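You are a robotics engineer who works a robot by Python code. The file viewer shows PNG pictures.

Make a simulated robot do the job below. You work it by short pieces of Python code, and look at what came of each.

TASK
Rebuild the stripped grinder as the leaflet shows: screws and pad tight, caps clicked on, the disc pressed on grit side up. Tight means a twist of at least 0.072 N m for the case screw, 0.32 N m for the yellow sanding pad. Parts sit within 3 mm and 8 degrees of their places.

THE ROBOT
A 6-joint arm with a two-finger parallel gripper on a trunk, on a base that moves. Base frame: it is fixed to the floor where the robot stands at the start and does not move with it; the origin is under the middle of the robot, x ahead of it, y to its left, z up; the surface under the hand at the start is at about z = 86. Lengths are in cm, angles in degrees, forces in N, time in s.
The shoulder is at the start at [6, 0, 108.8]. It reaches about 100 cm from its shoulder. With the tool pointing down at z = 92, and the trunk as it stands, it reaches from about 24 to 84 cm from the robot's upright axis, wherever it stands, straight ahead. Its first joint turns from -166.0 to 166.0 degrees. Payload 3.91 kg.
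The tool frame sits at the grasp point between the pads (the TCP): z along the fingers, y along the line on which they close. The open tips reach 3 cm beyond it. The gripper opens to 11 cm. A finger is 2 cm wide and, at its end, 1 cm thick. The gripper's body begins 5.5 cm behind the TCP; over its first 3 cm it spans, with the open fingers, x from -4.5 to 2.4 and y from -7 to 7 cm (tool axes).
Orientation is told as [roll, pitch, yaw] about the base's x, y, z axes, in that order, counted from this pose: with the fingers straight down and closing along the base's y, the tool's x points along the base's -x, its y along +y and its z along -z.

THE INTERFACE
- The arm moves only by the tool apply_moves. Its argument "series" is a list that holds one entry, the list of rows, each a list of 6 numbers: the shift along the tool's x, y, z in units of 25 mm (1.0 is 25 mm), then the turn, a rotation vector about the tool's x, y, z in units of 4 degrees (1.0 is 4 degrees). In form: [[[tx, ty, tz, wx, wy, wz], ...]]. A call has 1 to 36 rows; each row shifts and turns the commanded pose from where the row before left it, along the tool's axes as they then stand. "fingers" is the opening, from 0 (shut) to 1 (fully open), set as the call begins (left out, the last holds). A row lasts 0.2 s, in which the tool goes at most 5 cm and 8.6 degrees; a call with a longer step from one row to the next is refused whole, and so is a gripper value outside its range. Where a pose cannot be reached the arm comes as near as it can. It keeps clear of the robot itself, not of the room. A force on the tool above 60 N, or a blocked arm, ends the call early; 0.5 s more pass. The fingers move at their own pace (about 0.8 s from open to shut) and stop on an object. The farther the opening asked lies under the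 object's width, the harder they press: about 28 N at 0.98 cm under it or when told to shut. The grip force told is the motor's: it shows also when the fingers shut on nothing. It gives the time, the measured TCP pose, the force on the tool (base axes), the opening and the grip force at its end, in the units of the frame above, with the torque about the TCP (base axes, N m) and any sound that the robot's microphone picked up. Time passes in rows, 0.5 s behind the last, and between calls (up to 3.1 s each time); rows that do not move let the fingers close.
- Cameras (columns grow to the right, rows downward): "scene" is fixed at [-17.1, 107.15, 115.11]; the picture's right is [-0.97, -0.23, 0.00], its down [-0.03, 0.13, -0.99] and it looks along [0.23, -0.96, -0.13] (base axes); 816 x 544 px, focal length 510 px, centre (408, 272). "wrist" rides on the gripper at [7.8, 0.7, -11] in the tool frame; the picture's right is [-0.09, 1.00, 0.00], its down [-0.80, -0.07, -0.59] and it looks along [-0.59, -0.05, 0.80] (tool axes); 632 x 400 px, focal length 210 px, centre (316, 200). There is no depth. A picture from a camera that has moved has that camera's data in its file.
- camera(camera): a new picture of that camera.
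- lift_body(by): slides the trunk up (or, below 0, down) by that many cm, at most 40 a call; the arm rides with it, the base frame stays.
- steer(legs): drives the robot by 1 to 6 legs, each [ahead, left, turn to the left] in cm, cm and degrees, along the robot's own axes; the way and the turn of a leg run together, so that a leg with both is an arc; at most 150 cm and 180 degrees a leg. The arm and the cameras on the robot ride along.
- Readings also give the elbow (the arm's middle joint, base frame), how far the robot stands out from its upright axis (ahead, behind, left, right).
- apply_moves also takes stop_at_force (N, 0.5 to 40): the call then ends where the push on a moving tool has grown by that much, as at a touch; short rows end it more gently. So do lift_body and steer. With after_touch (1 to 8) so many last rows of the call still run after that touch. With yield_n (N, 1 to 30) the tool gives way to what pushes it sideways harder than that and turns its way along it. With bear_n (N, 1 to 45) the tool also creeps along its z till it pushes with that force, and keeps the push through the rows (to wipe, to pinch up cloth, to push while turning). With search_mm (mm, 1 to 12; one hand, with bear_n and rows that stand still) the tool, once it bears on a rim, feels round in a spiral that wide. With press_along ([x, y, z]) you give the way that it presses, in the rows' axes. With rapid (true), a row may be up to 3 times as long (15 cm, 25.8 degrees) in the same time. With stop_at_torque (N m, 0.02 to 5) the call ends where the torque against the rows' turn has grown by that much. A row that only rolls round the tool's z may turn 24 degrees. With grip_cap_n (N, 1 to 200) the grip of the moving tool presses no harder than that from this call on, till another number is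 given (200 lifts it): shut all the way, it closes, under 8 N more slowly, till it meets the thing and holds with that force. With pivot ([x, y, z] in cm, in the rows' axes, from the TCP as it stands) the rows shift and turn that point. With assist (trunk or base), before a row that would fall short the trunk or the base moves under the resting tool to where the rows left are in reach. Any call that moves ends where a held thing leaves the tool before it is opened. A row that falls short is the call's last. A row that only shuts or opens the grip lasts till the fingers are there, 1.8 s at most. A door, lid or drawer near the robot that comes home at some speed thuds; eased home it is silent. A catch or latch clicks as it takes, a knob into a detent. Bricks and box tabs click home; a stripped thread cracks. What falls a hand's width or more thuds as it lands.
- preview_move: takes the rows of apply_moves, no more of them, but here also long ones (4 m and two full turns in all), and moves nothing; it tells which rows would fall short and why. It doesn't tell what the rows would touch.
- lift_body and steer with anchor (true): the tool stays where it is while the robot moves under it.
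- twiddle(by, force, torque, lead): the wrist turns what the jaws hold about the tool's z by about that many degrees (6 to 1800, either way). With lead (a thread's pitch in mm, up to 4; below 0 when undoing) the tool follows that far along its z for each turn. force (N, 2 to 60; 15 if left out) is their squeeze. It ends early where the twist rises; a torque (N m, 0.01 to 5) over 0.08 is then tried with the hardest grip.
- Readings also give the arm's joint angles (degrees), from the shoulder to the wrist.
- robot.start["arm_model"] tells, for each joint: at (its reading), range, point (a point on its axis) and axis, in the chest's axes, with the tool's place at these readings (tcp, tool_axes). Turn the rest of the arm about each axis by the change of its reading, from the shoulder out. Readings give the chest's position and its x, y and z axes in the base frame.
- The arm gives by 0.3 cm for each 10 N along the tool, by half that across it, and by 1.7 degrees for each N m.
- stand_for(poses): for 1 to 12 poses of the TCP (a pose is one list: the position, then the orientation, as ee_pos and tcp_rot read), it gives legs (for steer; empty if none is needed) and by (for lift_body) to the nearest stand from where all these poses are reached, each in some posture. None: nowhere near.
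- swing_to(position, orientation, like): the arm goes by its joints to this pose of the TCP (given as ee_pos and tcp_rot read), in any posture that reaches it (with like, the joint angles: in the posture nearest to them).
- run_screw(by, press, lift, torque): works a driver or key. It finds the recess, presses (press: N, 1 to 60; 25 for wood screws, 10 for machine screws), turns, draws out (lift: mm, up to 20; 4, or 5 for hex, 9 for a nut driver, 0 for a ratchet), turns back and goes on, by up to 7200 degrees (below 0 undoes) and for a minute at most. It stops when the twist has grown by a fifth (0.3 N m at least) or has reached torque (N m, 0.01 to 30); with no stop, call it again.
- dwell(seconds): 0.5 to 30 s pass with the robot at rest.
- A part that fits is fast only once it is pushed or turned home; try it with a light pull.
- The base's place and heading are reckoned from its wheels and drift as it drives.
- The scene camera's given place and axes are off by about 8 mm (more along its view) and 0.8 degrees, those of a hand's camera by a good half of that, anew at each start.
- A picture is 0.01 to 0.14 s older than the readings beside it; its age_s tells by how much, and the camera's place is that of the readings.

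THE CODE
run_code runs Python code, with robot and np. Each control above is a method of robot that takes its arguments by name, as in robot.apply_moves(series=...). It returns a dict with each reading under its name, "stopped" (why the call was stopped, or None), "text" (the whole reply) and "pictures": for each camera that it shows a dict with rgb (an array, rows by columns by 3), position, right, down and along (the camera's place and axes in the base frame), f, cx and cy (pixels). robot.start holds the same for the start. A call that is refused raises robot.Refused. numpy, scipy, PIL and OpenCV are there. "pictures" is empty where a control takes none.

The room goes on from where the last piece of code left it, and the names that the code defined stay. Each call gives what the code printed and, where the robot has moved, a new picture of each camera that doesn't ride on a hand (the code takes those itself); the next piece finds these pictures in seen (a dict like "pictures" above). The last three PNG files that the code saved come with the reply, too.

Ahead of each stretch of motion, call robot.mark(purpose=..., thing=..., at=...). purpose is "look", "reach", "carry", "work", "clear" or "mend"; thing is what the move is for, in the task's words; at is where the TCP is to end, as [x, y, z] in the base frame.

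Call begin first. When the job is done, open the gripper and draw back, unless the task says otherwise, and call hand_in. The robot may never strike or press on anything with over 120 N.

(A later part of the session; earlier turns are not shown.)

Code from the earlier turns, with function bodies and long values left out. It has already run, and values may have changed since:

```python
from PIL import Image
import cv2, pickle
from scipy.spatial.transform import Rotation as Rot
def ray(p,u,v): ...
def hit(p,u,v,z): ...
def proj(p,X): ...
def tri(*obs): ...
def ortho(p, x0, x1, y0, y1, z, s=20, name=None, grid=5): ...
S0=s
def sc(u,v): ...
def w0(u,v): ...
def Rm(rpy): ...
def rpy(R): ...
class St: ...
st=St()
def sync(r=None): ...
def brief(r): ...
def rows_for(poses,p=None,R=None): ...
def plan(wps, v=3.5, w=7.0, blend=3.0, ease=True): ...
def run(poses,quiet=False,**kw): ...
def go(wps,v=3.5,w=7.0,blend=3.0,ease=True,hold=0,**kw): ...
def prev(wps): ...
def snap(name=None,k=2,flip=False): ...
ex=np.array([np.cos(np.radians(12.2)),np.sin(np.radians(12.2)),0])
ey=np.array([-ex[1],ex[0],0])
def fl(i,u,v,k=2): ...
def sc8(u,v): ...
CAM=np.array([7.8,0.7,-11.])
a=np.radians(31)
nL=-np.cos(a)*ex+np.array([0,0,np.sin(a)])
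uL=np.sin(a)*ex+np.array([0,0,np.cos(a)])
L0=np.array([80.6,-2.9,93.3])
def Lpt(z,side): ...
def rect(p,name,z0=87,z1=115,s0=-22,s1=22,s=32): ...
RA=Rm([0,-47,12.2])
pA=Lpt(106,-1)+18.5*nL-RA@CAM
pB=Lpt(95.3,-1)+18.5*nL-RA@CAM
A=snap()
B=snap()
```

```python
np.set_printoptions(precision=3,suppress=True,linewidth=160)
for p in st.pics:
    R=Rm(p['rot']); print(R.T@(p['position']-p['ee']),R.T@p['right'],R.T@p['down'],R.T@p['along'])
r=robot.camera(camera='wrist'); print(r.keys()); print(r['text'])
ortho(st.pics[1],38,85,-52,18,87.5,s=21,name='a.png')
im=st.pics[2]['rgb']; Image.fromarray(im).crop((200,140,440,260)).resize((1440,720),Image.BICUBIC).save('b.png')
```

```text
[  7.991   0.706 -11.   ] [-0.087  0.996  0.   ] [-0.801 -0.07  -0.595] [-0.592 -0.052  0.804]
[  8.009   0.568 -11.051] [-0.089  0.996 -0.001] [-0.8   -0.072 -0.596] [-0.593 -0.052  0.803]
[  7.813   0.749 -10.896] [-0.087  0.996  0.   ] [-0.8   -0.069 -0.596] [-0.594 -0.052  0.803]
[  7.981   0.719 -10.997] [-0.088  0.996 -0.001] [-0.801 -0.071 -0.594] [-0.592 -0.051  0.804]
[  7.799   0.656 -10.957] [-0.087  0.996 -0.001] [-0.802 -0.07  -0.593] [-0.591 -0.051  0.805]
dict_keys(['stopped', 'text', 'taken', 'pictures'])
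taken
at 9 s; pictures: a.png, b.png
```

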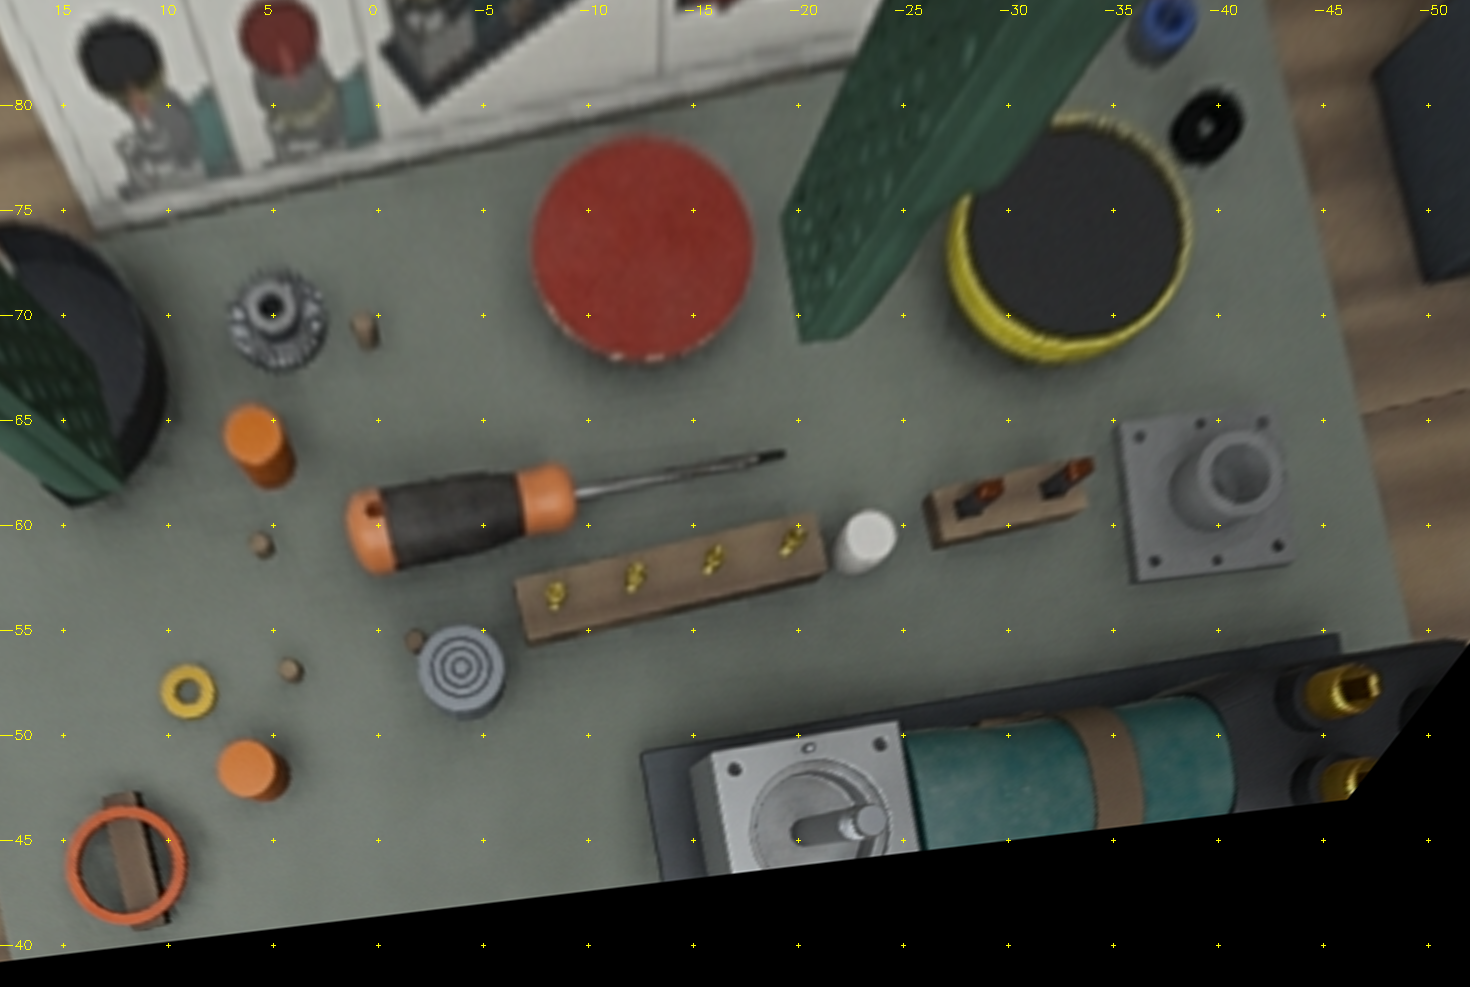

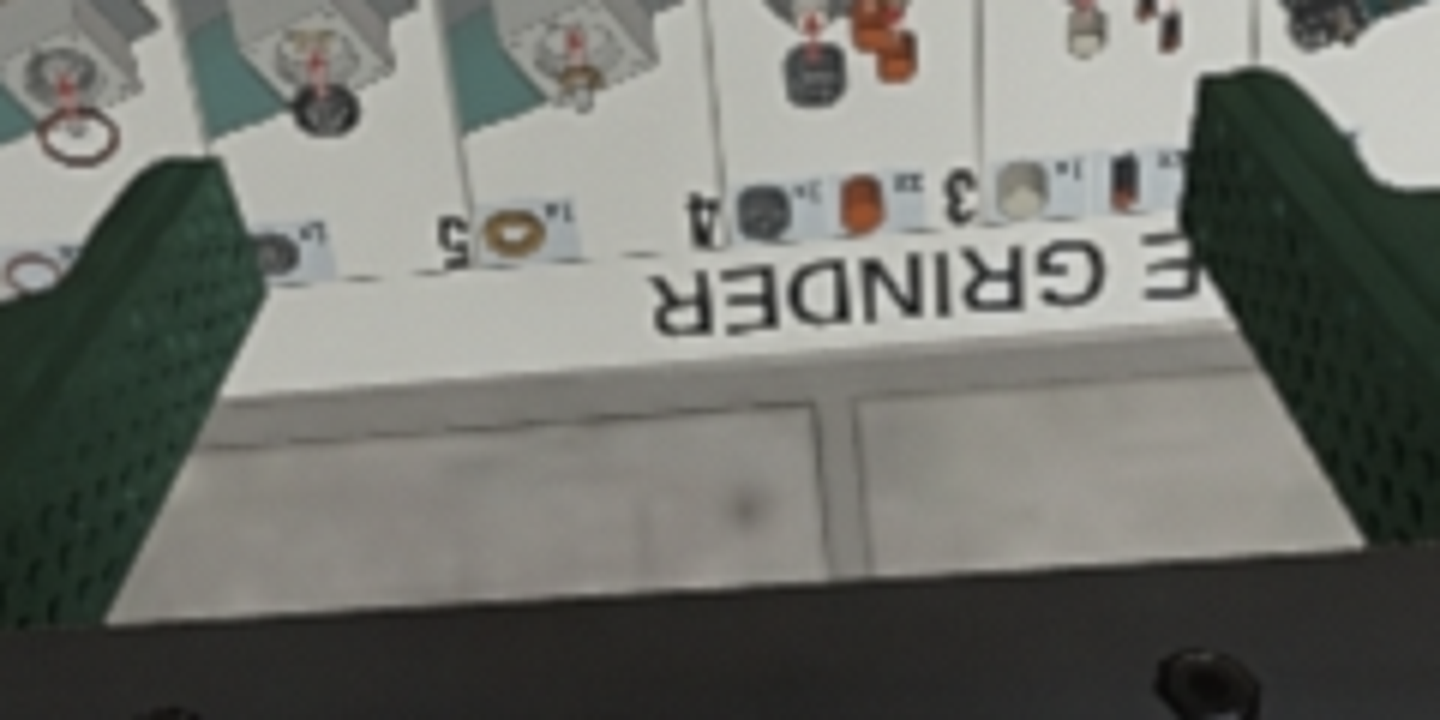

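```python
Image.fromarray(S0['rgb']).crop((120,80,360,220)).resize((1440,840),Image.BICUBIC).save('a.png')
Image.fromarray(st.pics[3]['rgb']).resize((1264,800),Image.BICUBIC).rotate(180).save('b.png')
Image.fromarray(st.pics[4]['rgb']).resize((1264,800),Image.BICUBIC).rotate(180).save('c.png')
```

```text
at 9 s; pictures: a.png, b.png, c.png
```

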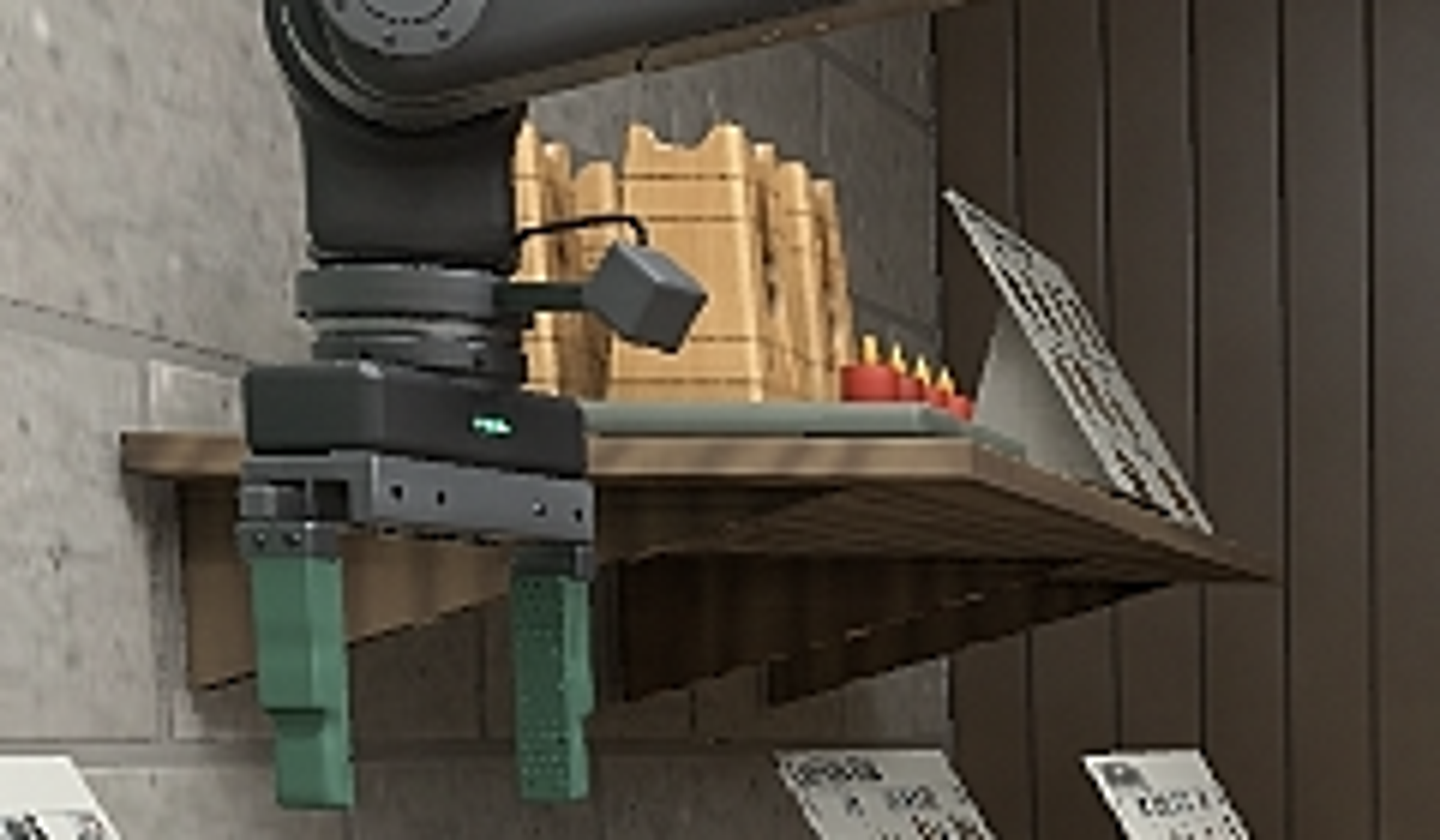

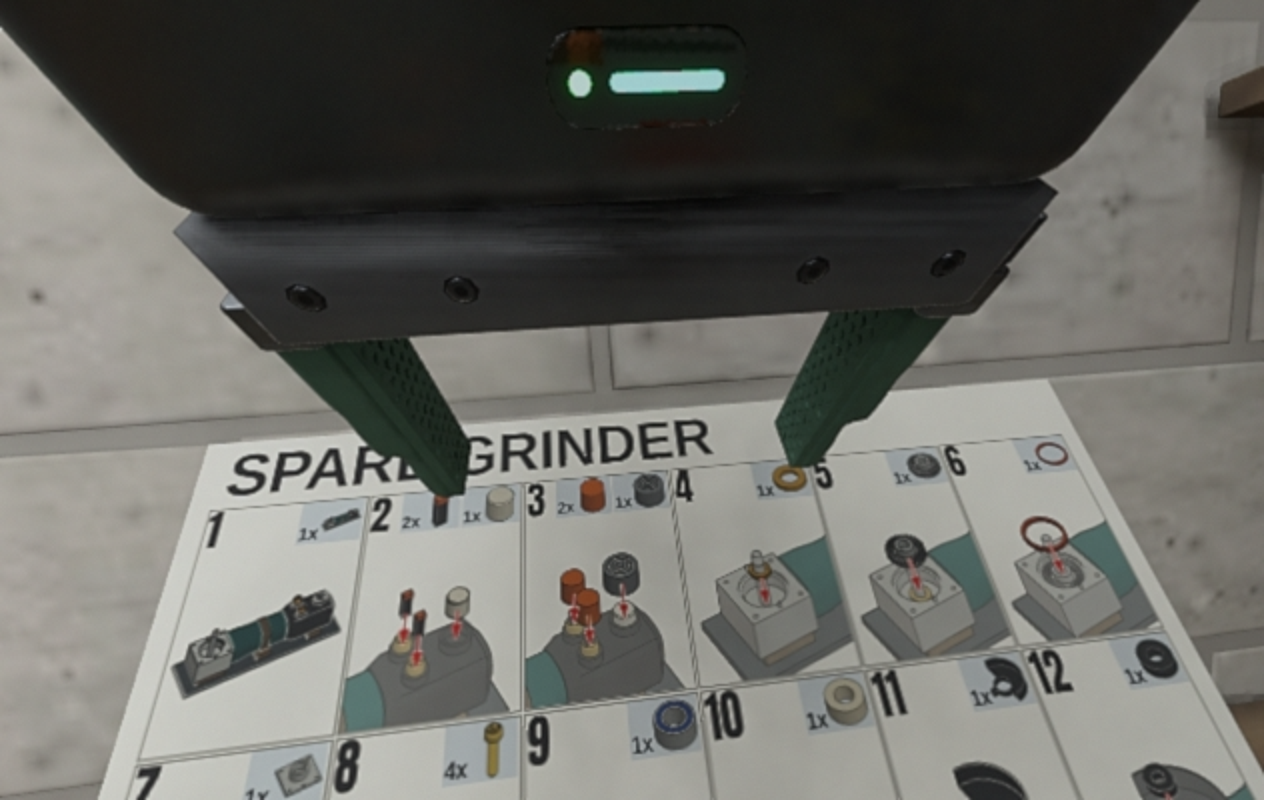

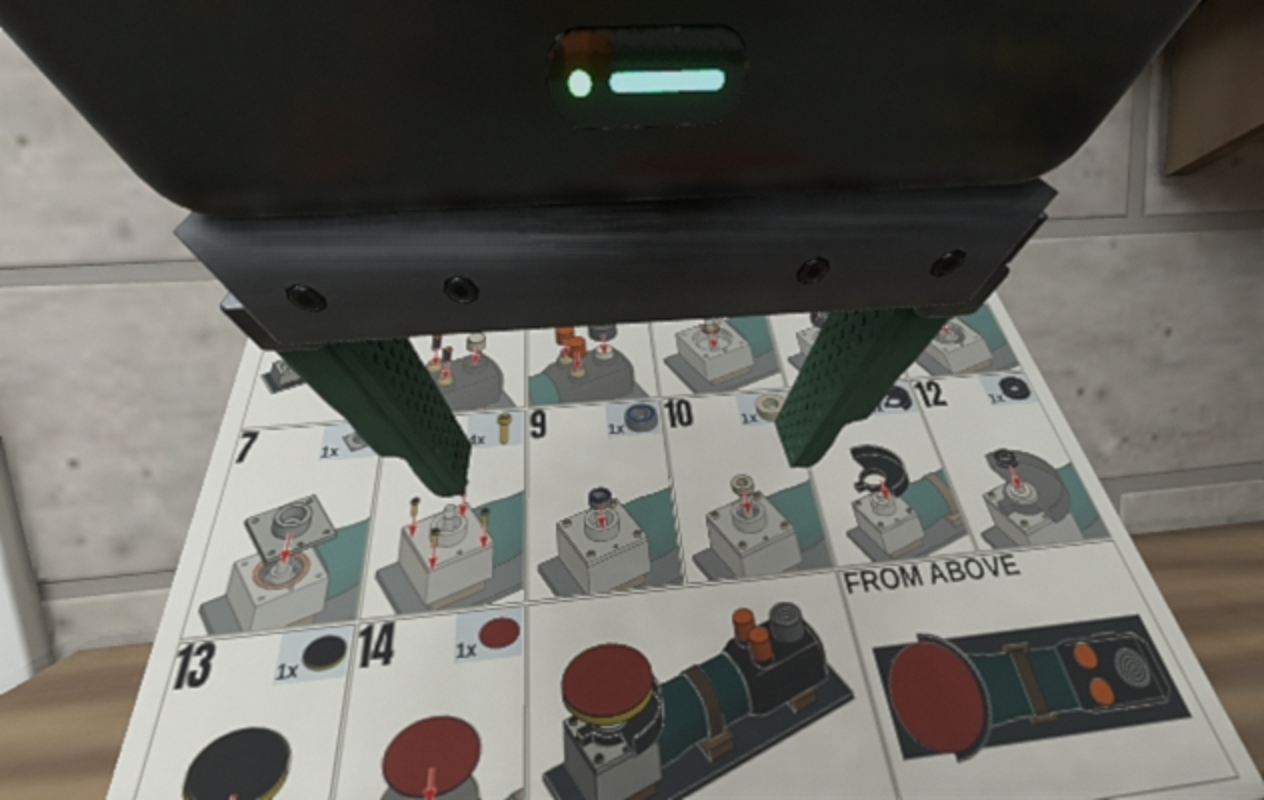

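```python
print(tri(fl(2,1050,322),fl(4,1168,175),(S0,120+193/6,80+690/6)))
X,_=tri(fl(3,1218,117),(S0,120+122/6,80+472/6)); print(X,_)
o,d=ray(S0,120+972/6,80+476/6); t=((X-o)@ey)/(d@ey); print('front corner',o+t*d)
```

```text
(array([111.681, -47.555, 117.293]), [array([-2.2,  4.7]), array([3. , 1.6]), array([0.5, 3.9])])
[116.584 -48.688 131.305] [array([ 0.4, -0.2]), array([ 0.1, -0. ])]
front corner [ 67.794 -59.237 130.968]
at 9 s; pictures: none, as the robot has not moved
```

```python
robot.mark(purpose='reach',thing='carbon brush',at=[51,-33,108])
go([([68,-14,108],[0,-30,11]),([51,-33,108],[0,0,10])])
p=snap('a.png',flip=True)
ortho(p,40,70,-52,-10,96,s=34,name='b.png')
```

```text
t=12.2 | ee_pos=[50.99, -33.12, 108.13] | tcp_rot=[0.2, -0.3, 10.3] | wrist_force=[0.3, -0.7, -1.0] | ft_torque=[-0.02, 0.03, 0.01] | opening=11.0 | grasp_force=0.0 | stopped=None
    joint angles: [29.7, 38.8, 0.0, 70.7, 0.3, 70.3, -40.0]
    joints allow a turn about the tool's z of: [210.0, -130.0]
    cmd [ 51. -33. 108.] [ 0.  0. 10.]
pic 5
at 12 s; pictures: scene, a.png, b.png
```

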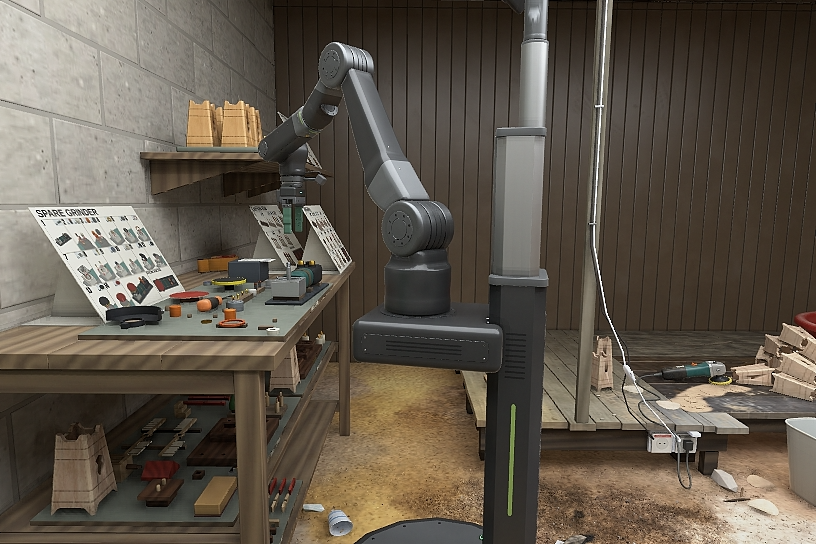

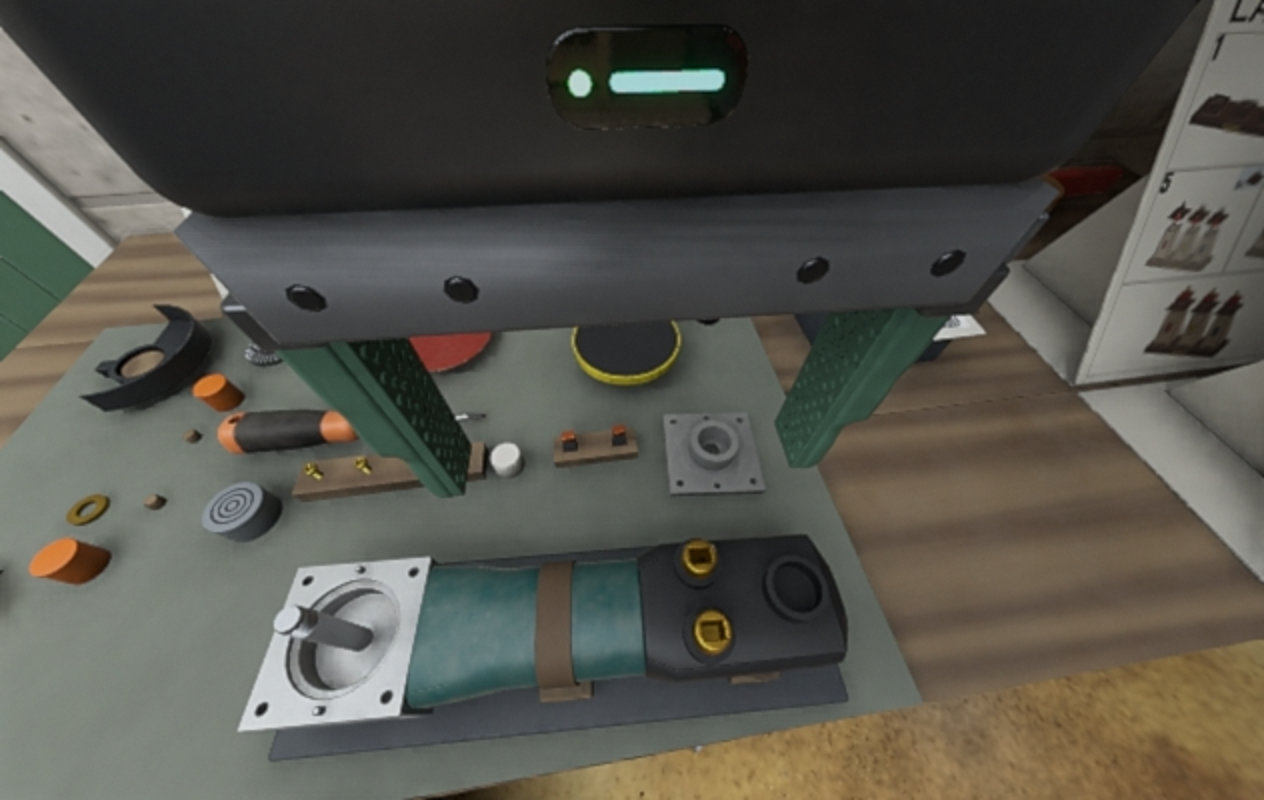

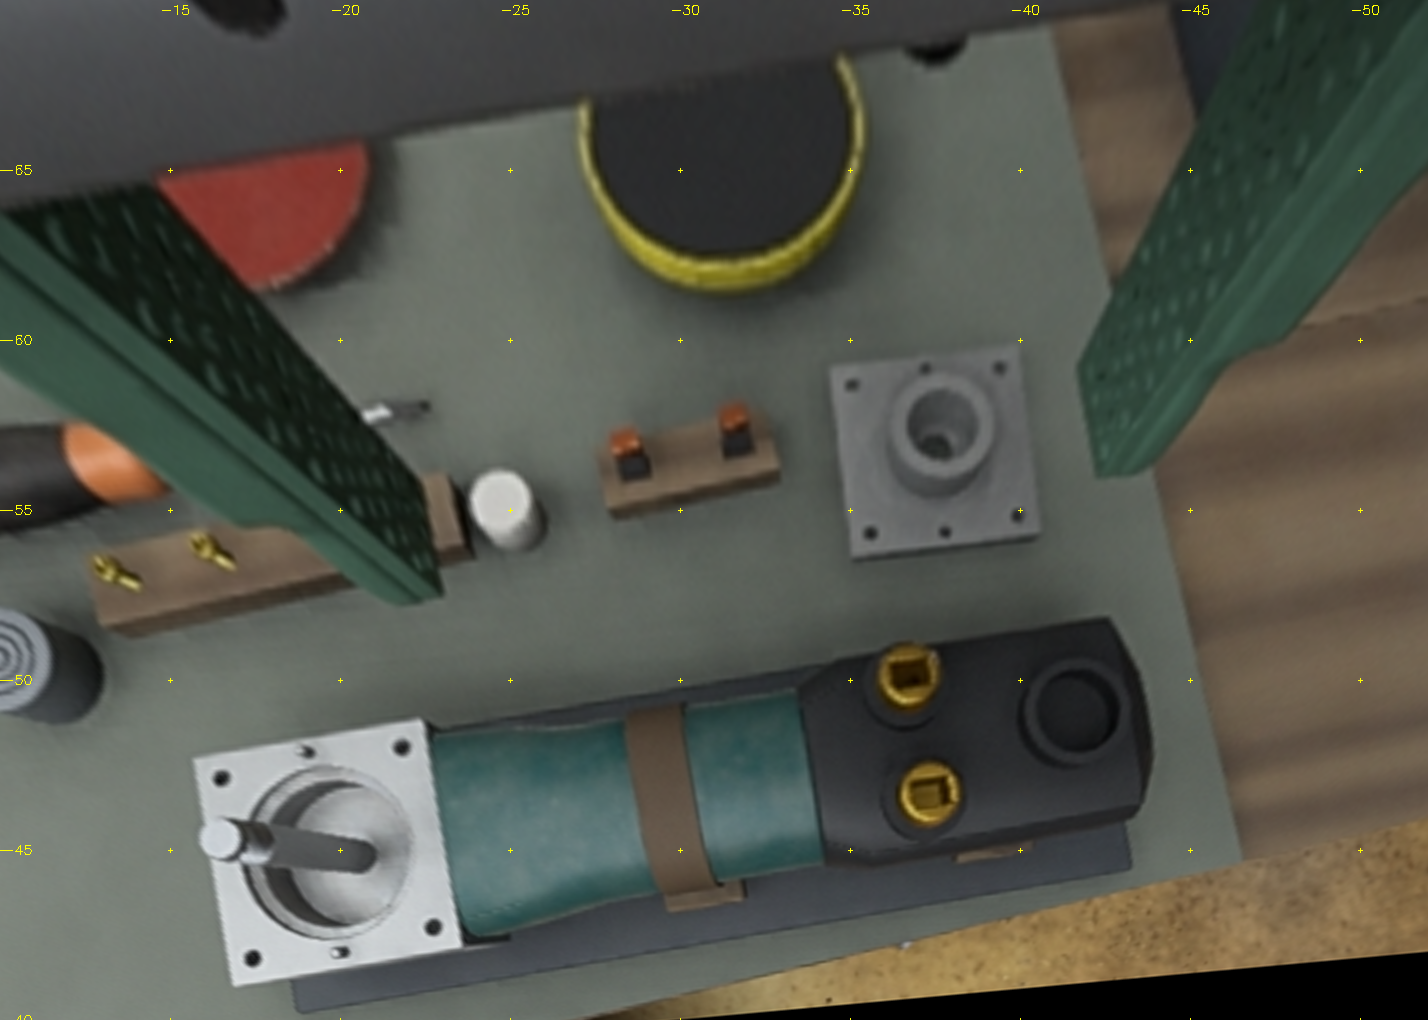

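```python
def camR(p): 
    M=np.stack([p['right'],p['down'],p['along']],1); U,_,Vt=np.linalg.svd(M); return U@Vt
Mn=Rot.from_matrix([Rm(p['rot']).T@camR(p) for p in st.pics]).mean().as_matrix()
print(Mn.T)
cmds=[([45.85,20.64,114.72],[0,0,-.1]),([52,-6,114],[0,-6,12]),([73,-8,116],[0,-44,12]),(pA,[0,-47,12.2]),(pB,[0,-47,12.2]),([51,-33,108],[0,0,10])]
for p,(c,o) in zip(st.pics,cmds):
    R=camR(p)@Mn.T; t=p['position']-R@CAM
    print('cam-derived - cmd',t-c,rpy(R)-o,'  ee - cmd',p['ee']-c,p['rot']-o)
for i in range(3):
    q=robot.camera(camera='wrist')['pictures']['wrist']; print(q['position'],q['along'],np.abs(q['rgb'].astype(int)-st.pics[5]['rgb']).mean())
```

```text
[[-0.088  0.996 -0.   ]
 [-0.801 -0.071 -0.595]
 [-0.592 -0.052  0.804]]
cam-derived - cmd [-0.191  0.004  0.001] [-0.044  0.     0.043]   ee - cmd [0. 0. 0.] [0. 0. 0.]
cam-derived - cmd [-0.19  -0.167  0.1  ] [ 0.156  0.026 -0.148]   ee - cmd [-0.02  0.    0.06] [ 0.1  0.1 -0.1]
cam-derived - cmd [0.085 0.039 0.087] [ 0.284  0.112 -0.017]   ee - cmd [ 0.03 -0.02  0.15] [ 0.4  0.2 -0.1]
cam-derived - cmd [-0.115 -0.075 -0.053] [ 0.156 -0.069 -0.222]   ee - cmd [ 0.009 -0.074  0.089] [ 0.1 -0.1 -0.2]
cam-derived - cmd [-0.142 -0.017  0.006] [ 0.168 -0.196 -0.106]   ee - cmd [-0.177  0.005  0.059] [ 0.2 -0.3 -0.2]
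cam-derived - cmd [-0.044 -0.106  0.055] [ 0.175 -0.273  0.195]   ee - cmd [-0.01 -0.12  0.13] [ 0.2 -0.3  0.3]
[ 43.11 -33.84 119.02] [ 0.596  0.057 -0.801] 7.63476529535865
[ 43.11 -33.84 119.02] [ 0.596  0.057 -0.801] 2.95756197257384
[ 43.11 -33.84 119.02] [ 0.596  0.057 -0.801] 2.870573575949367
at 12 s; pictures: none, as the robot has not moved
```

```python
from scipy.optimize import least_squares
from scipy import ndimage as ndi
for p,(c,o) in zip(st.pics,cmds): p['cp']=np.array(c,float); p['cR']=Rm(o); p['open']=11.0; p['pos0']=p['position'].copy(); p['R0']=camR(p)
def gray(p): return cv2.cvtColor(p['rgb'],cv2.COLOR_RGB2GRAY).astype(np.float32)
def handmask(op=11.0):
    m=np.ones((400,632),np.uint8)
    poly=np.array([(20,400),(100,298),(108,262),(130,240),(520,220),(548,284),(632,375),(632,400)],np.int32); cv2.fillPoly(m,[poly],0)
    if op>10.5:
        cv2.fillPoly(m,[np.array([(150,250),(192,186),(226,162),(240,162),(248,190),(220,250)],np.int32)],0)
        cv2.fillPoly(m,[np.array([(394,148),(415,148),(450,172),(502,230),(424,236),(392,180)],np.int32)],0)
    else:
        cv2.fillPoly(m,[np.array([(150,250),(226,125),(415,115),(502,230)],np.int32)],0)
    return m
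def planeH(pi,pj,X0,n):
    # maps pixel (index coords) of i to j
    def K(p): return np.array([[p['f'],0,p['cx']-.5],[0,p['f'],p['cy']-.5],[0,0,1]])
    Ri,Rj=camR(pi),camR(pj); d=n@(X0-pi['position'])
    return K(pj)@Rj.T@(np.eye(3)+np.outer(pi['position']-pj['position'],n)/d)@Ri@np.linalg.inv(K(pi))
def match(i,j,X0,n,inside,win=7,sr=5,thr=0.85,q=0.01,maxn=150):
    pi,pj=st.pics[i],st.pics[j]; X0=np.array(X0,float); n=np.array(n,float)
    H=planeH(pi,pj,X0,n); gi=gray(pi); gj=gray(pj)
    wj=cv2.warpPerspective(gj,H,(632,400),flags=cv2.INTER_CUBIC|cv2.WARP_INVERSE_MAP)
    mj=cv2.warpPerspective(handmask(pj['open']),H,(632,400),flags=cv2.INTER_NEAREST|cv2.WARP_INVERSE_MAP)
    m=cv2.erode(handmask(pi['open'])&mj,np.ones((2*win+5,2*win+5),np.uint8),borderValue=0)
    vv,uu=np.mgrid[0:400,0:632]; D=pi['along']+pi['right']*((uu+.5-pi['cx'])/pi['f'])[...,None]+pi['down']*((vv+.5-pi['cy'])/pi['f'])[...,None]
    t=(n@(X0-pi['position']))/(D@n); P=pi['position']+D*t[...,None]
    m=m&((t>0)&inside(P)&((P-pj['position'])@pj['along']>0)).astype(np.uint8)
    b=win+sr+1; m[:b]=0;m[-b:]=0;m[:,:b]=0;m[:,-b:]=0
    gi=cv2.GaussianBlur(gi,(0,0),.7); wj=cv2.GaussianBlur(wj,(0,0),.7)
    c=cv2.goodFeaturesToTrack(gi,maxn,q,8,mask=m,blockSize=7); out=[]
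    if c is None: return out
    for u,v in c[:,0].astype(int):
        T=gi[v-win:v+win+1,u-win:u+win+1]; Sx=wj[v-win-sr:v+win+sr+1,u-win-sr:u+win+sr+1]
        res=cv2.matchTemplate(Sx,T,cv2.TM_CCOEFF_NORMED); y,x=np.unravel_index(res.argmax(),res.shape)
        if res[y,x]<thr or not(0<x<2*sr and 0<y<2*sr): continue
        g=np.array([res[y,x+1]-res[y,x-1],res[y+1,x]-res[y-1,x]])/2
        hxy=(res[y+1,x+1]+res[y-1,x-1]-res[y+1,x-1]-res[y-1,x+1])/4
        Hs=np.array([[res[y,x+1]+res[y,x-1]-2*res[y,x],hxy],[hxy,res[y+1,x]+res[y-1,x]-2*res[y,x]]])
        if np.linalg.eigvalsh(Hs).max()>-0.03: continue
        dd=-np.linalg.solve(Hs,g)
        if np.abs(dd).max()>1: continue
        w=H@np.array([u+x-sr+dd[0],v+y-sr+dd[1],1]); out.append((i,j,u+.5,v+.5,w[0]/w[2]+.5,w[1]/w[2]+.5))
    return out
inL=lambda P:(np.abs((P-L0)@ey+1.7)<21)&(P[...,2]>88.5)&(P[...,2]<114)
M=[]
for i,j in[(2,3),(2,4),(4,3),(1,4),(1,2),(0,4)]:
    m=match(i,j,L0,nL,inL); M+=m; print('leaf',i,j,len(m))
Wp=np.array([111.7,-47.5,117.3])
for i,j in[(2,3),(2,4),(4,3)]:
    m=match(i,j,Wp,ex,lambda P:(P[...,2]>90)&(P@ey<15)&(P@ey>-68)&~((P@ey>-55)&(P[...,2]<118)&(P@ey<12)),q=.003); M+=m; print('wall',i,j,len(m))
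for i,j in[(0,1),(1,5),(0,5)]:
    m=match(i,j,[0,0,87.7],[0,0,1],lambda P:(P@ex>33)&(P@ex<110)&(P@ey<20),q=.002,thr=.9); M+=m; print('mat',i,j,len(m))
    m=match(i,j,[0,0,0],[0,0,1],lambda P:P[...,0]<200,q=.0005,thr=.8); M+=m; print('floor',i,j,len(m))
    m=match(i,j,[0,0,95],[0,0,1],lambda P:(np.abs(P[...,0]-45)<5)&(np.abs(P[...,1]+19)<5),thr=.8); M+=m; print('head',i,j,len(m))
```

```text
leaf 2 3 73
leaf 2 4 57
leaf 4 3 12
leaf 1 4 1
leaf 1 2 0
leaf 0 4 0
wall 2 3 0
wall 2 4 16
wall 4 3 3
mat 0 1 14
floor 0 1 21
head 0 1 0
mat 1 5 4
floor 1 5 0
head 1 5 0
mat 0 5 0
floor 0 5 0
head 0 5 0
at 12 s; pictures: none, as the robot has not moved
```

```python
def sample(p,P,ch=None):
    uv=proj(p,P).astype(np.float32); im=p.get('f32'); 
    if im is None: im=p['f32']=p['rgb'].astype(np.float32)
    o=np.stack([ndi.map_coordinates(im[...,c],[uv[...,1]-.5,uv[...,0]-.5],order=3,mode='nearest') for c in range(3)],-1)
    return o if ch is None else o@np.array(ch,float)
def circ(p,X,r,pol=0,ch=(.33,.33,.33),arc=(0,360),band=None,fixr=False,it=3,N=48):
    # horizontal circle edge fit; pol=+1: brighter outside, -1: brighter inside; arc in degrees about +z from +x
    X=np.array(X,float).copy(); band=band or max(.15,.3*r); th=np.radians(np.linspace(arc[0],arc[1],N,endpoint=False))
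    U=np.stack([np.cos(th),np.sin(th),0*th],1)
    for k in range(it):
        rs=r+np.linspace(-band,band,41); prof=sample(p,X+U[:,None]*rs[None,:,None],ch)
        g=np.gradient(prof,axis=1); g=np.abs(g) if pol==0 else g*pol
        j=g[:,1:-1].argmax(1)+1; w=np.maximum(g[np.arange(N),j],1e-6); w=np.minimum(w/np.median(w),1.3)*((j>1)&(j<39))
        E=X[:2]+U[:,:2]*rs[j][:,None]
        f=lambda a:w*(np.linalg.norm(E-a[:2],axis=1)-(r if fixr else a[2]))
        s=least_squares(f,[X[0],X[1],r],loss='cauchy',f_scale=.025); X[:2]=s.x[:2]
        if not fixr: r=s.x[2]
        band=max(band*.65,.1)
    return X,r,float(np.median(np.abs(s.fun)))
def patch(p,X,h=2.0,s=60,circles=(),segs=(),gain=1.0):
    im=ortho(p,X[0]-h,X[0]+h,X[1]-h,X[1]+h,X[2],s=s,grid=0)
    im=np.clip(im.astype(np.float32)*gain,0,255).astype(np.uint8)
    def px(C):
        C=np.array(C,float); o=p['position']; k=(X[2]-o[2])/(C[2]-o[2]); C2=o+(C-o)*k
        return np.array([(X[1]+h-C2[1])*s-.5,(X[0]+h-C2[0])*s-.5]),k
    for C,r in circles:
        c,k=px(C)
        for a in np.radians(np.arange(0,360,10)): 
            q=c+r*k*s*np.array([np.cos(a),np.sin(a)]); cv2.circle(im,(int(q[0]*16),int(q[1]*16)),14,(0,255,255),-1,cv2.LINE_AA,4)
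        cv2.drawMarker(im,(int(round(c[0])),int(round(c[1]))),(255,0,255),0,7,1)
    for A_,B_ in segs:
        a,_=px(A_);b,_=px(B_); cv2.line(im,tuple((a*16).astype(int).tolist()),tuple((b*16).astype(int).tolist()),(0,255,255),1,cv2.LINE_AA,4)
    return im
def sheet(ims,name,cols=4):
    h=max(i.shape[0] for i in ims);w=max(i.shape[1] for i in ims); n=len(ims); cols=min(cols,n)
    o=np.zeros((((n-1)//cols+1)*(h+3),cols*(w+3),3),np.uint8)
    for k,i in enumerate(ims): o[k//cols*(h+3):k//cols*(h+3)+i.shape[0],k%cols*(w+3):k%cols*(w+3)+i.shape[1]]=i
    Image.fromarray(o).save(name)
def n0(u,v): return (st.pics[0],u/2,v/2)
F={ # name: (obs, radius, polarity, channel)
'h_fl':([n0(169,300),fl(1,782,703),fl(5,307,580)],.22,1,None),
'h_fr':([n0(127,313),fl(1,880,697),fl(5,413,572)],.22,1,None),
'h_nl':([n0(107,212),fl(5,261,709)],.22,1,None),
'h_nr':([n0(47,235),fl(5,386,697)],.22,1,None),
'washer':([n0(512,291),fl(1,453,604),fl(5,88,510)],1.25,1,(-.5,-.5,1)),
'cap1':([n0(456,258),fl(1,470,661),fl(5,55,560)],1.25,-1,(1,0,0)),
'cap2':([n0(500,397),fl(1,532,481),fl(5,210,386)],1.25,-1,(1,0,0)),
'vent':([n0(372,315),fl(1,611,607),fl(5,233,505)],1.85,-1,None),
'filt':([n0(231,380),fl(1,842,561),fl(5,506,457)],1.05,-1,None),
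'c_nl':([fl(1,1016,594),fl(5,680,483)],.22,1,None),
'c_nr':([fl(1,1086,594),fl(5,752,482)],.22,1,None),
'c_fl':([fl(1,974,526),fl(5,674,422)],.22,1,None),
'pad':([n0(226,478),fl(1,908,441),fl(5,627,337)],4.6,1,(.5,.5,0)),
'oring':([n0(514,195),fl(1,364,727)],2.75,-1,(1,-.5,-.5)),
}
ims=[];T={}
for n,(obs,r,pol,ch) in F.items():
    X,e=tri(*obs); tr=[]
    for p,u,v in obs:
        C,rr,res=circ(p,hit(p,u,v,X[2]),r,pol,ch or(.33,.33,.33)); i=[k for k,q in enumerate(st.pics) if q is p][0]
        tr.append((i,*proj(p,C))); h=max(.8,r*1.5); ims.append(patch(p,C,h=h,s=75/h,circles=[(C,rr)]))
        print(n,i,C,round(rr,2),round(res,3))
    T[n]=tr
sheet(ims,'a.png',9)
```

```text
h_fl 0 [ 47.802 -15.675  94.795] 0.31 0.007
h_fl 1 [ 47.283 -15.071  94.795] 0.26 0.006
h_fl 5 [ 47.314 -15.611  94.795] 0.25 0.009
h_fr 0 [ 48.736 -20.564  94.103] 0.3 0.003
h_fr 1 [ 48.364 -20.931  94.103] 0.27 0.014
h_fr 5 [ 48.413 -20.833  94.103] 0.26 0.008
h_nl 0 [ 41.5   -16.032  94.07 ] 0.32 0.013
h_nl 5 [ 41.699 -16.063  94.07 ] 0.26 0.009
h_nr 0 [ 42.677 -21.637  93.996] 0.15 0.02
h_nr 5 [ 42.692 -21.782  93.996] 0.27 0.006
washer 0 [51.971  8.914 88.262] 1.19 0.013
washer 1 [51.849  8.682 88.262] 1.2 0.013
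washer 5 [51.928  9.062 88.262] 1.24 0.039
cap1 0 [48.165  5.388 90.058] 1.24 0.017
cap1 1 [48.013  5.314 90.058] 1.24 0.009
cap1 5 [48.074  5.943 90.058] 1.27 0.019
cap2 0 [62.901  5.093 90.118] 1.27 0.022
cap2 1 [62.746  5.002 90.118] 1.26 0.021
cap2 5 [62.956  5.6   90.118] 1.3 0.049
vent 0 [52.57  -3.952 90.107] 1.89 0.019
vent 1 [52.448 -4.2   90.107] 1.88 0.011
vent 5 [52.509 -3.862 90.107] 1.9 0.015
filt 0 [ 58.763 -22.604  89.468] 1.1 0.021
filt 1 [ 58.591 -22.596  89.468] 1.11 0.012
filt 5 [ 58.703 -22.128  89.468] 1.14 0.017
c_nl 1 [ 57.876 -36.237  88.444] 0.24 0.005
c_nl 5 [ 57.992 -36.197  88.444] 0.25 0.01
c_nr 1 [ 58.657 -42.156  88.225] 0.25 0.01
c_nr 5 [ 58.792 -41.993  88.225] 0.25 0.01
c_fl 1 [ 63.808 -35.76   88.156] 0.26 0.008
c_fl 5 [ 63.947 -35.465  88.156] 0.24 0.017
pad 0 [ 71.333 -30.775  90.719] 4.69 0.044
pad 1 [ 71.226 -30.922  90.719] 4.75 0.023
pad 5 [ 71.527 -30.608  90.719] 4.85 0.008
oring 0 [43.908 11.351 88.825] 2.72 0.014
oring 1 [43.749 11.298 88.825] 2.73 0.017
at 12 s; pictures: a.png
```

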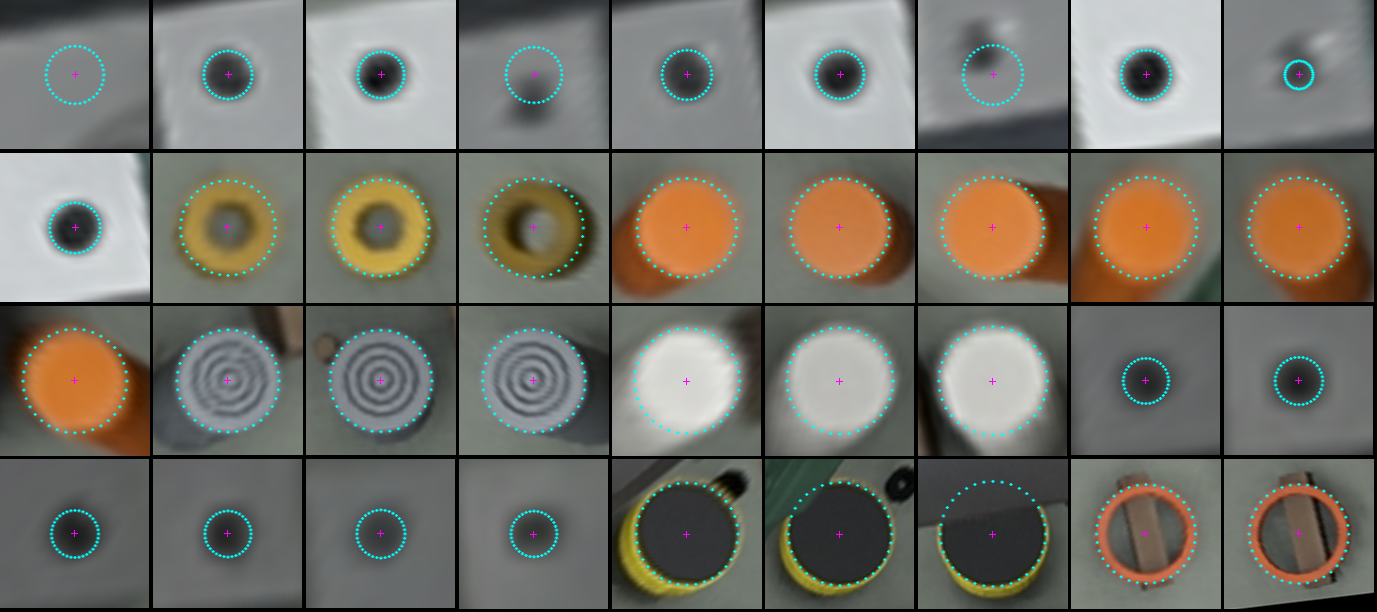

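```python
for n in('h_fl','h_fr','h_nl','h_nr'): T[n]=[t for t in T[n] if t[0]!=0]
T['filt']=T['filt']; T['washer']=T['washer'][:2]
from scipy.sparse import lil_matrix
def basepose(p,mode):
    Rc=p['R0']@Mn.T; tc=p['pos0']-Rc@CAM
    Re=Rm(p['rot']); te=p['ee']
    w=np.array(mode,float); w/=w.sum()
    return w[0]*p['cp']+w[1]*tc+w[2]*te, Rot.from_matrix([p['cR'],Rc,Re]).mean(w).as_matrix()
def BA(tracks,mode=(1,1,1),sp=.07,sr=.12,free=('f','k1'),verbose=True,sig=.25):
    n=len(st.pics); B=[basepose(p,mode) for p in st.pics]
    Bt=np.array([b[0] for b in B]);BR=np.array([b[1] for b in B])
    tracks=[t for t in tracks if len(t)>1]
    I=np.array([o[0] for t in tracks for o in t]);J=np.array([k for k,t in enumerate(tracks) for o in t]);UV=np.array([o[1:3] for t in tracks for o in t])
    nt=len(tracks)
    def cams(x):
        dp=x[11:11+6*n].reshape(n,6); Rt=Rot.from_rotvec(np.radians(dp[:,3:])).as_matrix()@BR
        return Bt+dp[:,:3]+Rt@(CAM+x[:3]), Rt@Rot.from_rotvec(np.radians(x[3:6])).as_matrix()@Mn
    def resid(x,ret=False):
        C,Rc=cams(x); f=210.5*(1+x[6]); 
        d=(UV-[316+x[8],200+x[9]])/f; r2=(d**2).sum(1,keepdims=True); d=d*(1+x[7]*r2+x[10]*r2**2)
        D=np.einsum('nij,nj->ni',Rc[I],np.c_[d,np.ones(len(d))]); D/=np.linalg.norm(D,axis=1,keepdims=True)
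        Mx=np.eye(3)-D[:,:,None]*D[:,None,:]; w=np.ones(len(I))
        for k in range(2):
            A_=np.zeros((nt,3,3));b=np.zeros((nt,3)); np.add.at(A_,J,Mx*w[:,None,None]); np.add.at(b,J,np.einsum('nij,nj->ni',Mx,C[I])*w[:,None])
            X=np.linalg.solve(A_,b[...,None])[...,0]; w=1/((X[J]-C[I])**2).sum(1)
        q=np.einsum('nji,nj->ni',Rc[I],X[J]-C[I]); e=(q[:,:2]/q[:,2:]-d)*f
        if ret: return X,e
        e=e/sig; a=np.linalg.norm(e,axis=1,keepdims=True)+1e-9; e=e/a*np.sqrt(4*np.log1p(a*a/4))
        dp=x[11:].reshape(n,6)
        return np.r_[e.ravel(),x[:3]/.35,x[3:6]/.5,x[6]/(.02 if 'f' in free else 1e-5),x[7]/(.05 if 'k1' in free else 1e-5),x[8:10]/(2 if 'c' in free else 1e-3),x[10]/(.02 if 'k2' in free else 1e-5),(dp[:,:3]/sp).ravel(),(dp[:,3:]/sr).ravel()]
    s=least_squares(resid,np.zeros(11+6*n),x_scale='jac'); x=s.x; X,e=resid(x,True); sd=np.sqrt(np.diag(np.linalg.inv(s.jac.T@s.jac)))
    if verbose:
        print('mode',mode,free,'cost',round(s.cost,1),'med px',np.median(np.linalg.norm(e,axis=1)).round(3))
        print(' dt',x[:3],'+-',sd[:3],'dr',x[3:6],'+-',sd[3:6],'f,k1,c,k2',np.round(x[6:11],4),'+-',np.round(sd[6:8],4))
    return x,X,e,cams(x)
tracks=[[(i,u,v),(j,a,b)] for i,j,u,v,a,b in M]+list(T.values())
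for fr in[(),('f',),('f','k1'),('f','k1','k2','c')]:
    x,X,e,_=BA(tracks,free=fr)
for mode in[(1,0,0),(0,1,0),(0,0,1),(1,1,1)]:
    x,X,e,_=BA(tracks,mode=mode)
print(x[11:].reshape(-1,6))
for n_,q in zip(T,X[-len(T):]): print(n_,q)
```

```text
mode (1, 1, 1) () cost 29.5 med px 0.039
 dt [-0.217 -0.015  0.341] +- [0.287 0.319 0.236] dr [0.145 0.35  0.191] +- [0.151 0.23  0.132] f,k1,c,k2 [ 0. -0.  0.  0. -0.] +- [0. 0.]
mode (1, 1, 1) ('f',) cost 29.3 med px 0.04
 dt [-0.154 -0.019  0.291] +- [0.311 0.319 0.253] dr [0.161 0.332 0.208] +- [0.155 0.232 0.136] f,k1,c,k2 [ 0.004 -0.     0.     0.    -0.   ] +- [0.006 0.   ]
mode (1, 1, 1) ('f', 'k1') cost 29.3 med px 0.04
 dt [-0.15  -0.013  0.286] +- [0.311 0.319 0.254] dr [0.15  0.325 0.208] +- [0.158 0.233 0.136] f,k1,c,k2 [ 0.004 -0.001  0.     0.     0.   ] +- [0.006 0.001]
mode (1, 1, 1) ('f', 'k1', 'k2', 'c') cost 28.9 med px 0.04
 dt [-0.157  0.002  0.237] +- [0.314 0.321 0.282] dr [0.132 0.26  0.183] +- [0.169 0.279 0.143] f,k1,c,k2 [ 0.002 -0.001  0.703  0.578  0.   ] +- [0.007 0.002]
mode (1, 0, 0) ('f', 'k1') cost 31.2 med px 0.041
 dt [-0.144 -0.013  0.302] +- [0.311 0.319 0.254] dr [-0.013  0.145  0.252] +- [0.158 0.233 0.136] f,k1,c,k2 [0.005 0.001 0.    0.    0.   ] +- [0.006 0.001]
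mode (0, 1, 0) ('f', 'k1') cost 30.9 med px 0.039
 dt [-0.198 -0.043  0.316] +- [0.311 0.319 0.254] dr [0.214 0.408 0.101] +- [0.157 0.233 0.136] f,k1,c,k2 [-0.    -0.001  0.     0.     0.   ] +- [0.006 0.001]
mode (0, 0, 1) ('f', 'k1') cost 31.5 med px 0.04
 dt [-0.104  0.017  0.24 ] +- [0.311 0.319 0.253] dr [0.244 0.42  0.271] +- [0.158 0.233 0.136] f,k1,c,k2 [ 0.006 -0.001  0.    -0.     0.   ] +- [0.006 0.001]
mode (1, 1, 1) ('f', 'k1') cost 29.3 med px 0.04
 dt [-0.15  -0.013  0.286] +- [0.311 0.319 0.254] dr [0.15  0.325 0.208] +- [0.158 0.233 0.136] f,k1,c,k2 [ 0.004 -0.001  0.     0.     0.   ] +- [0.006 0.001]
[[-0.001  0.002 -0.01  -0.082  0.002  0.029]
 [ 0.006 -0.003  0.016  0.141  0.022 -0.008]
 [-0.022 -0.025 -0.023 -0.007  0.068 -0.042]
 [ 0.006  0.053 -0.002  0.016  0.007  0.053]
 [ 0.024 -0.031  0.035 -0.007 -0.065 -0.029]
 [-0.013  0.004 -0.016 -0.061  0.002 -0.002]]
h_fl [ 68.495 -59.373  85.837]
h_fr [ 68.591 -61.361  86.337]
h_nl [ 47.572 -15.219  93.68 ]
h_nr [ 48.538 -20.922  93.655]
washer [52.089  8.707 87.776]
cap1 [48.22   5.284 89.814]
cap2 [62.918  4.931 89.74 ]
vent [52.647 -4.17  89.671]
filt [ 58.591 -22.444  89.362]
c_nl [ 58.073 -36.357  87.878]
c_nr [ 58.771 -42.135  87.84 ]
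c_fl [ 63.834 -35.628  87.881]
pad [ 71.259 -30.831  90.42 ]
oring [43.985 11.237 88.602]
at 12 s; pictures: none, as the robot has not moved
```

```python
x,X,e,_=BA(tracks,free=())
cal=St(); cal.t=CAM+x[:3]; cal.M=Rot.from_rotvec(np.radians(x[3:6])).as_matrix()@Mn
def toolcam(p=None):
    q=dict(position=cal.t,right=cal.M[:,0],down=cal.M[:,1],along=cal.M[:,2],f=210.5,cx=316.,cy=200.)
    if p is not None: q['rgb']=p['rgb']
    return q
def zoom(p,u0,v0,u1,v1,k=12,pts=(),lines=(),gain=1):
    im=cv2.resize(p['rgb'][v0:v1,u0:u1],None,fx=k,fy=k,interpolation=cv2.INTER_CUBIC); im=np.clip(im*float(gain),0,255).astype(np.uint8)
    tf=lambda q:tuple(((np.array(q)-[u0,v0])*k-.5).round().astype(int).tolist())
    for q in pts: cv2.drawMarker(im,tf(q),(255,0,255),0,9,1)
    for a,b in lines: cv2.line(im,tf(a),tf(b),(255,255,0),1,cv2.LINE_AA)
    for u in range((u0//10+1)*10,u1,10): cv2.line(im,((u-u0)*k,0),((u-u0)*k,8),(255,0,0),1); cv2.putText(im,str(u),((u-u0)*k-12,20),0,.4,(255,0,0),1)
    for v in range((v0//10+1)*10,v1,10): cv2.line(im,(0,(v-v0)*k),(8,(v-v0)*k),(255,0,0),1); cv2.putText(im,str(v),(10,(v-v0)*k+4),0,.4,(255,0,0),1)
    return im
tc=toolcam(); L=[]
for sy in(-1,1):
    c=[proj(tc,[a,sy*5.5,z]) for a,z in((1,-3),(1,3),(-1,3),(-1,-3))]; L+=[(c[0],c[1]),(c[1],c[2]),(c[2],c[3]),(c[1],proj(tc,[1,sy*6.5,3]))]; print(c)
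p=st.pics[4]
sheet([zoom(p,190,150,260,240,10,lines=L,gain=1.8),zoom(p,385,140,455,230,10,lines=L,gain=1.8)],'a.png')
```

```text
mode (1, 1, 1) () cost 29.5 med px 0.039
 dt [-0.217 -0.015  0.341] +- [0.287 0.319 0.236] dr [0.145 0.35  0.191] +- [0.151 0.23  0.132] f,k1,c,k2 [ 0. -0.  0.  0. -0.] +- [0. 0.]
[array([203.833, 224.746]), array([239.705, 167.993]), array([247.501, 190.911]), array([218.535, 251.499])]
[array([432.533, 209.243]), array([394.155, 155.242]), array([390.773, 179.998]), array([423.541, 239.157])]
at 12 s; pictures: a.png
```

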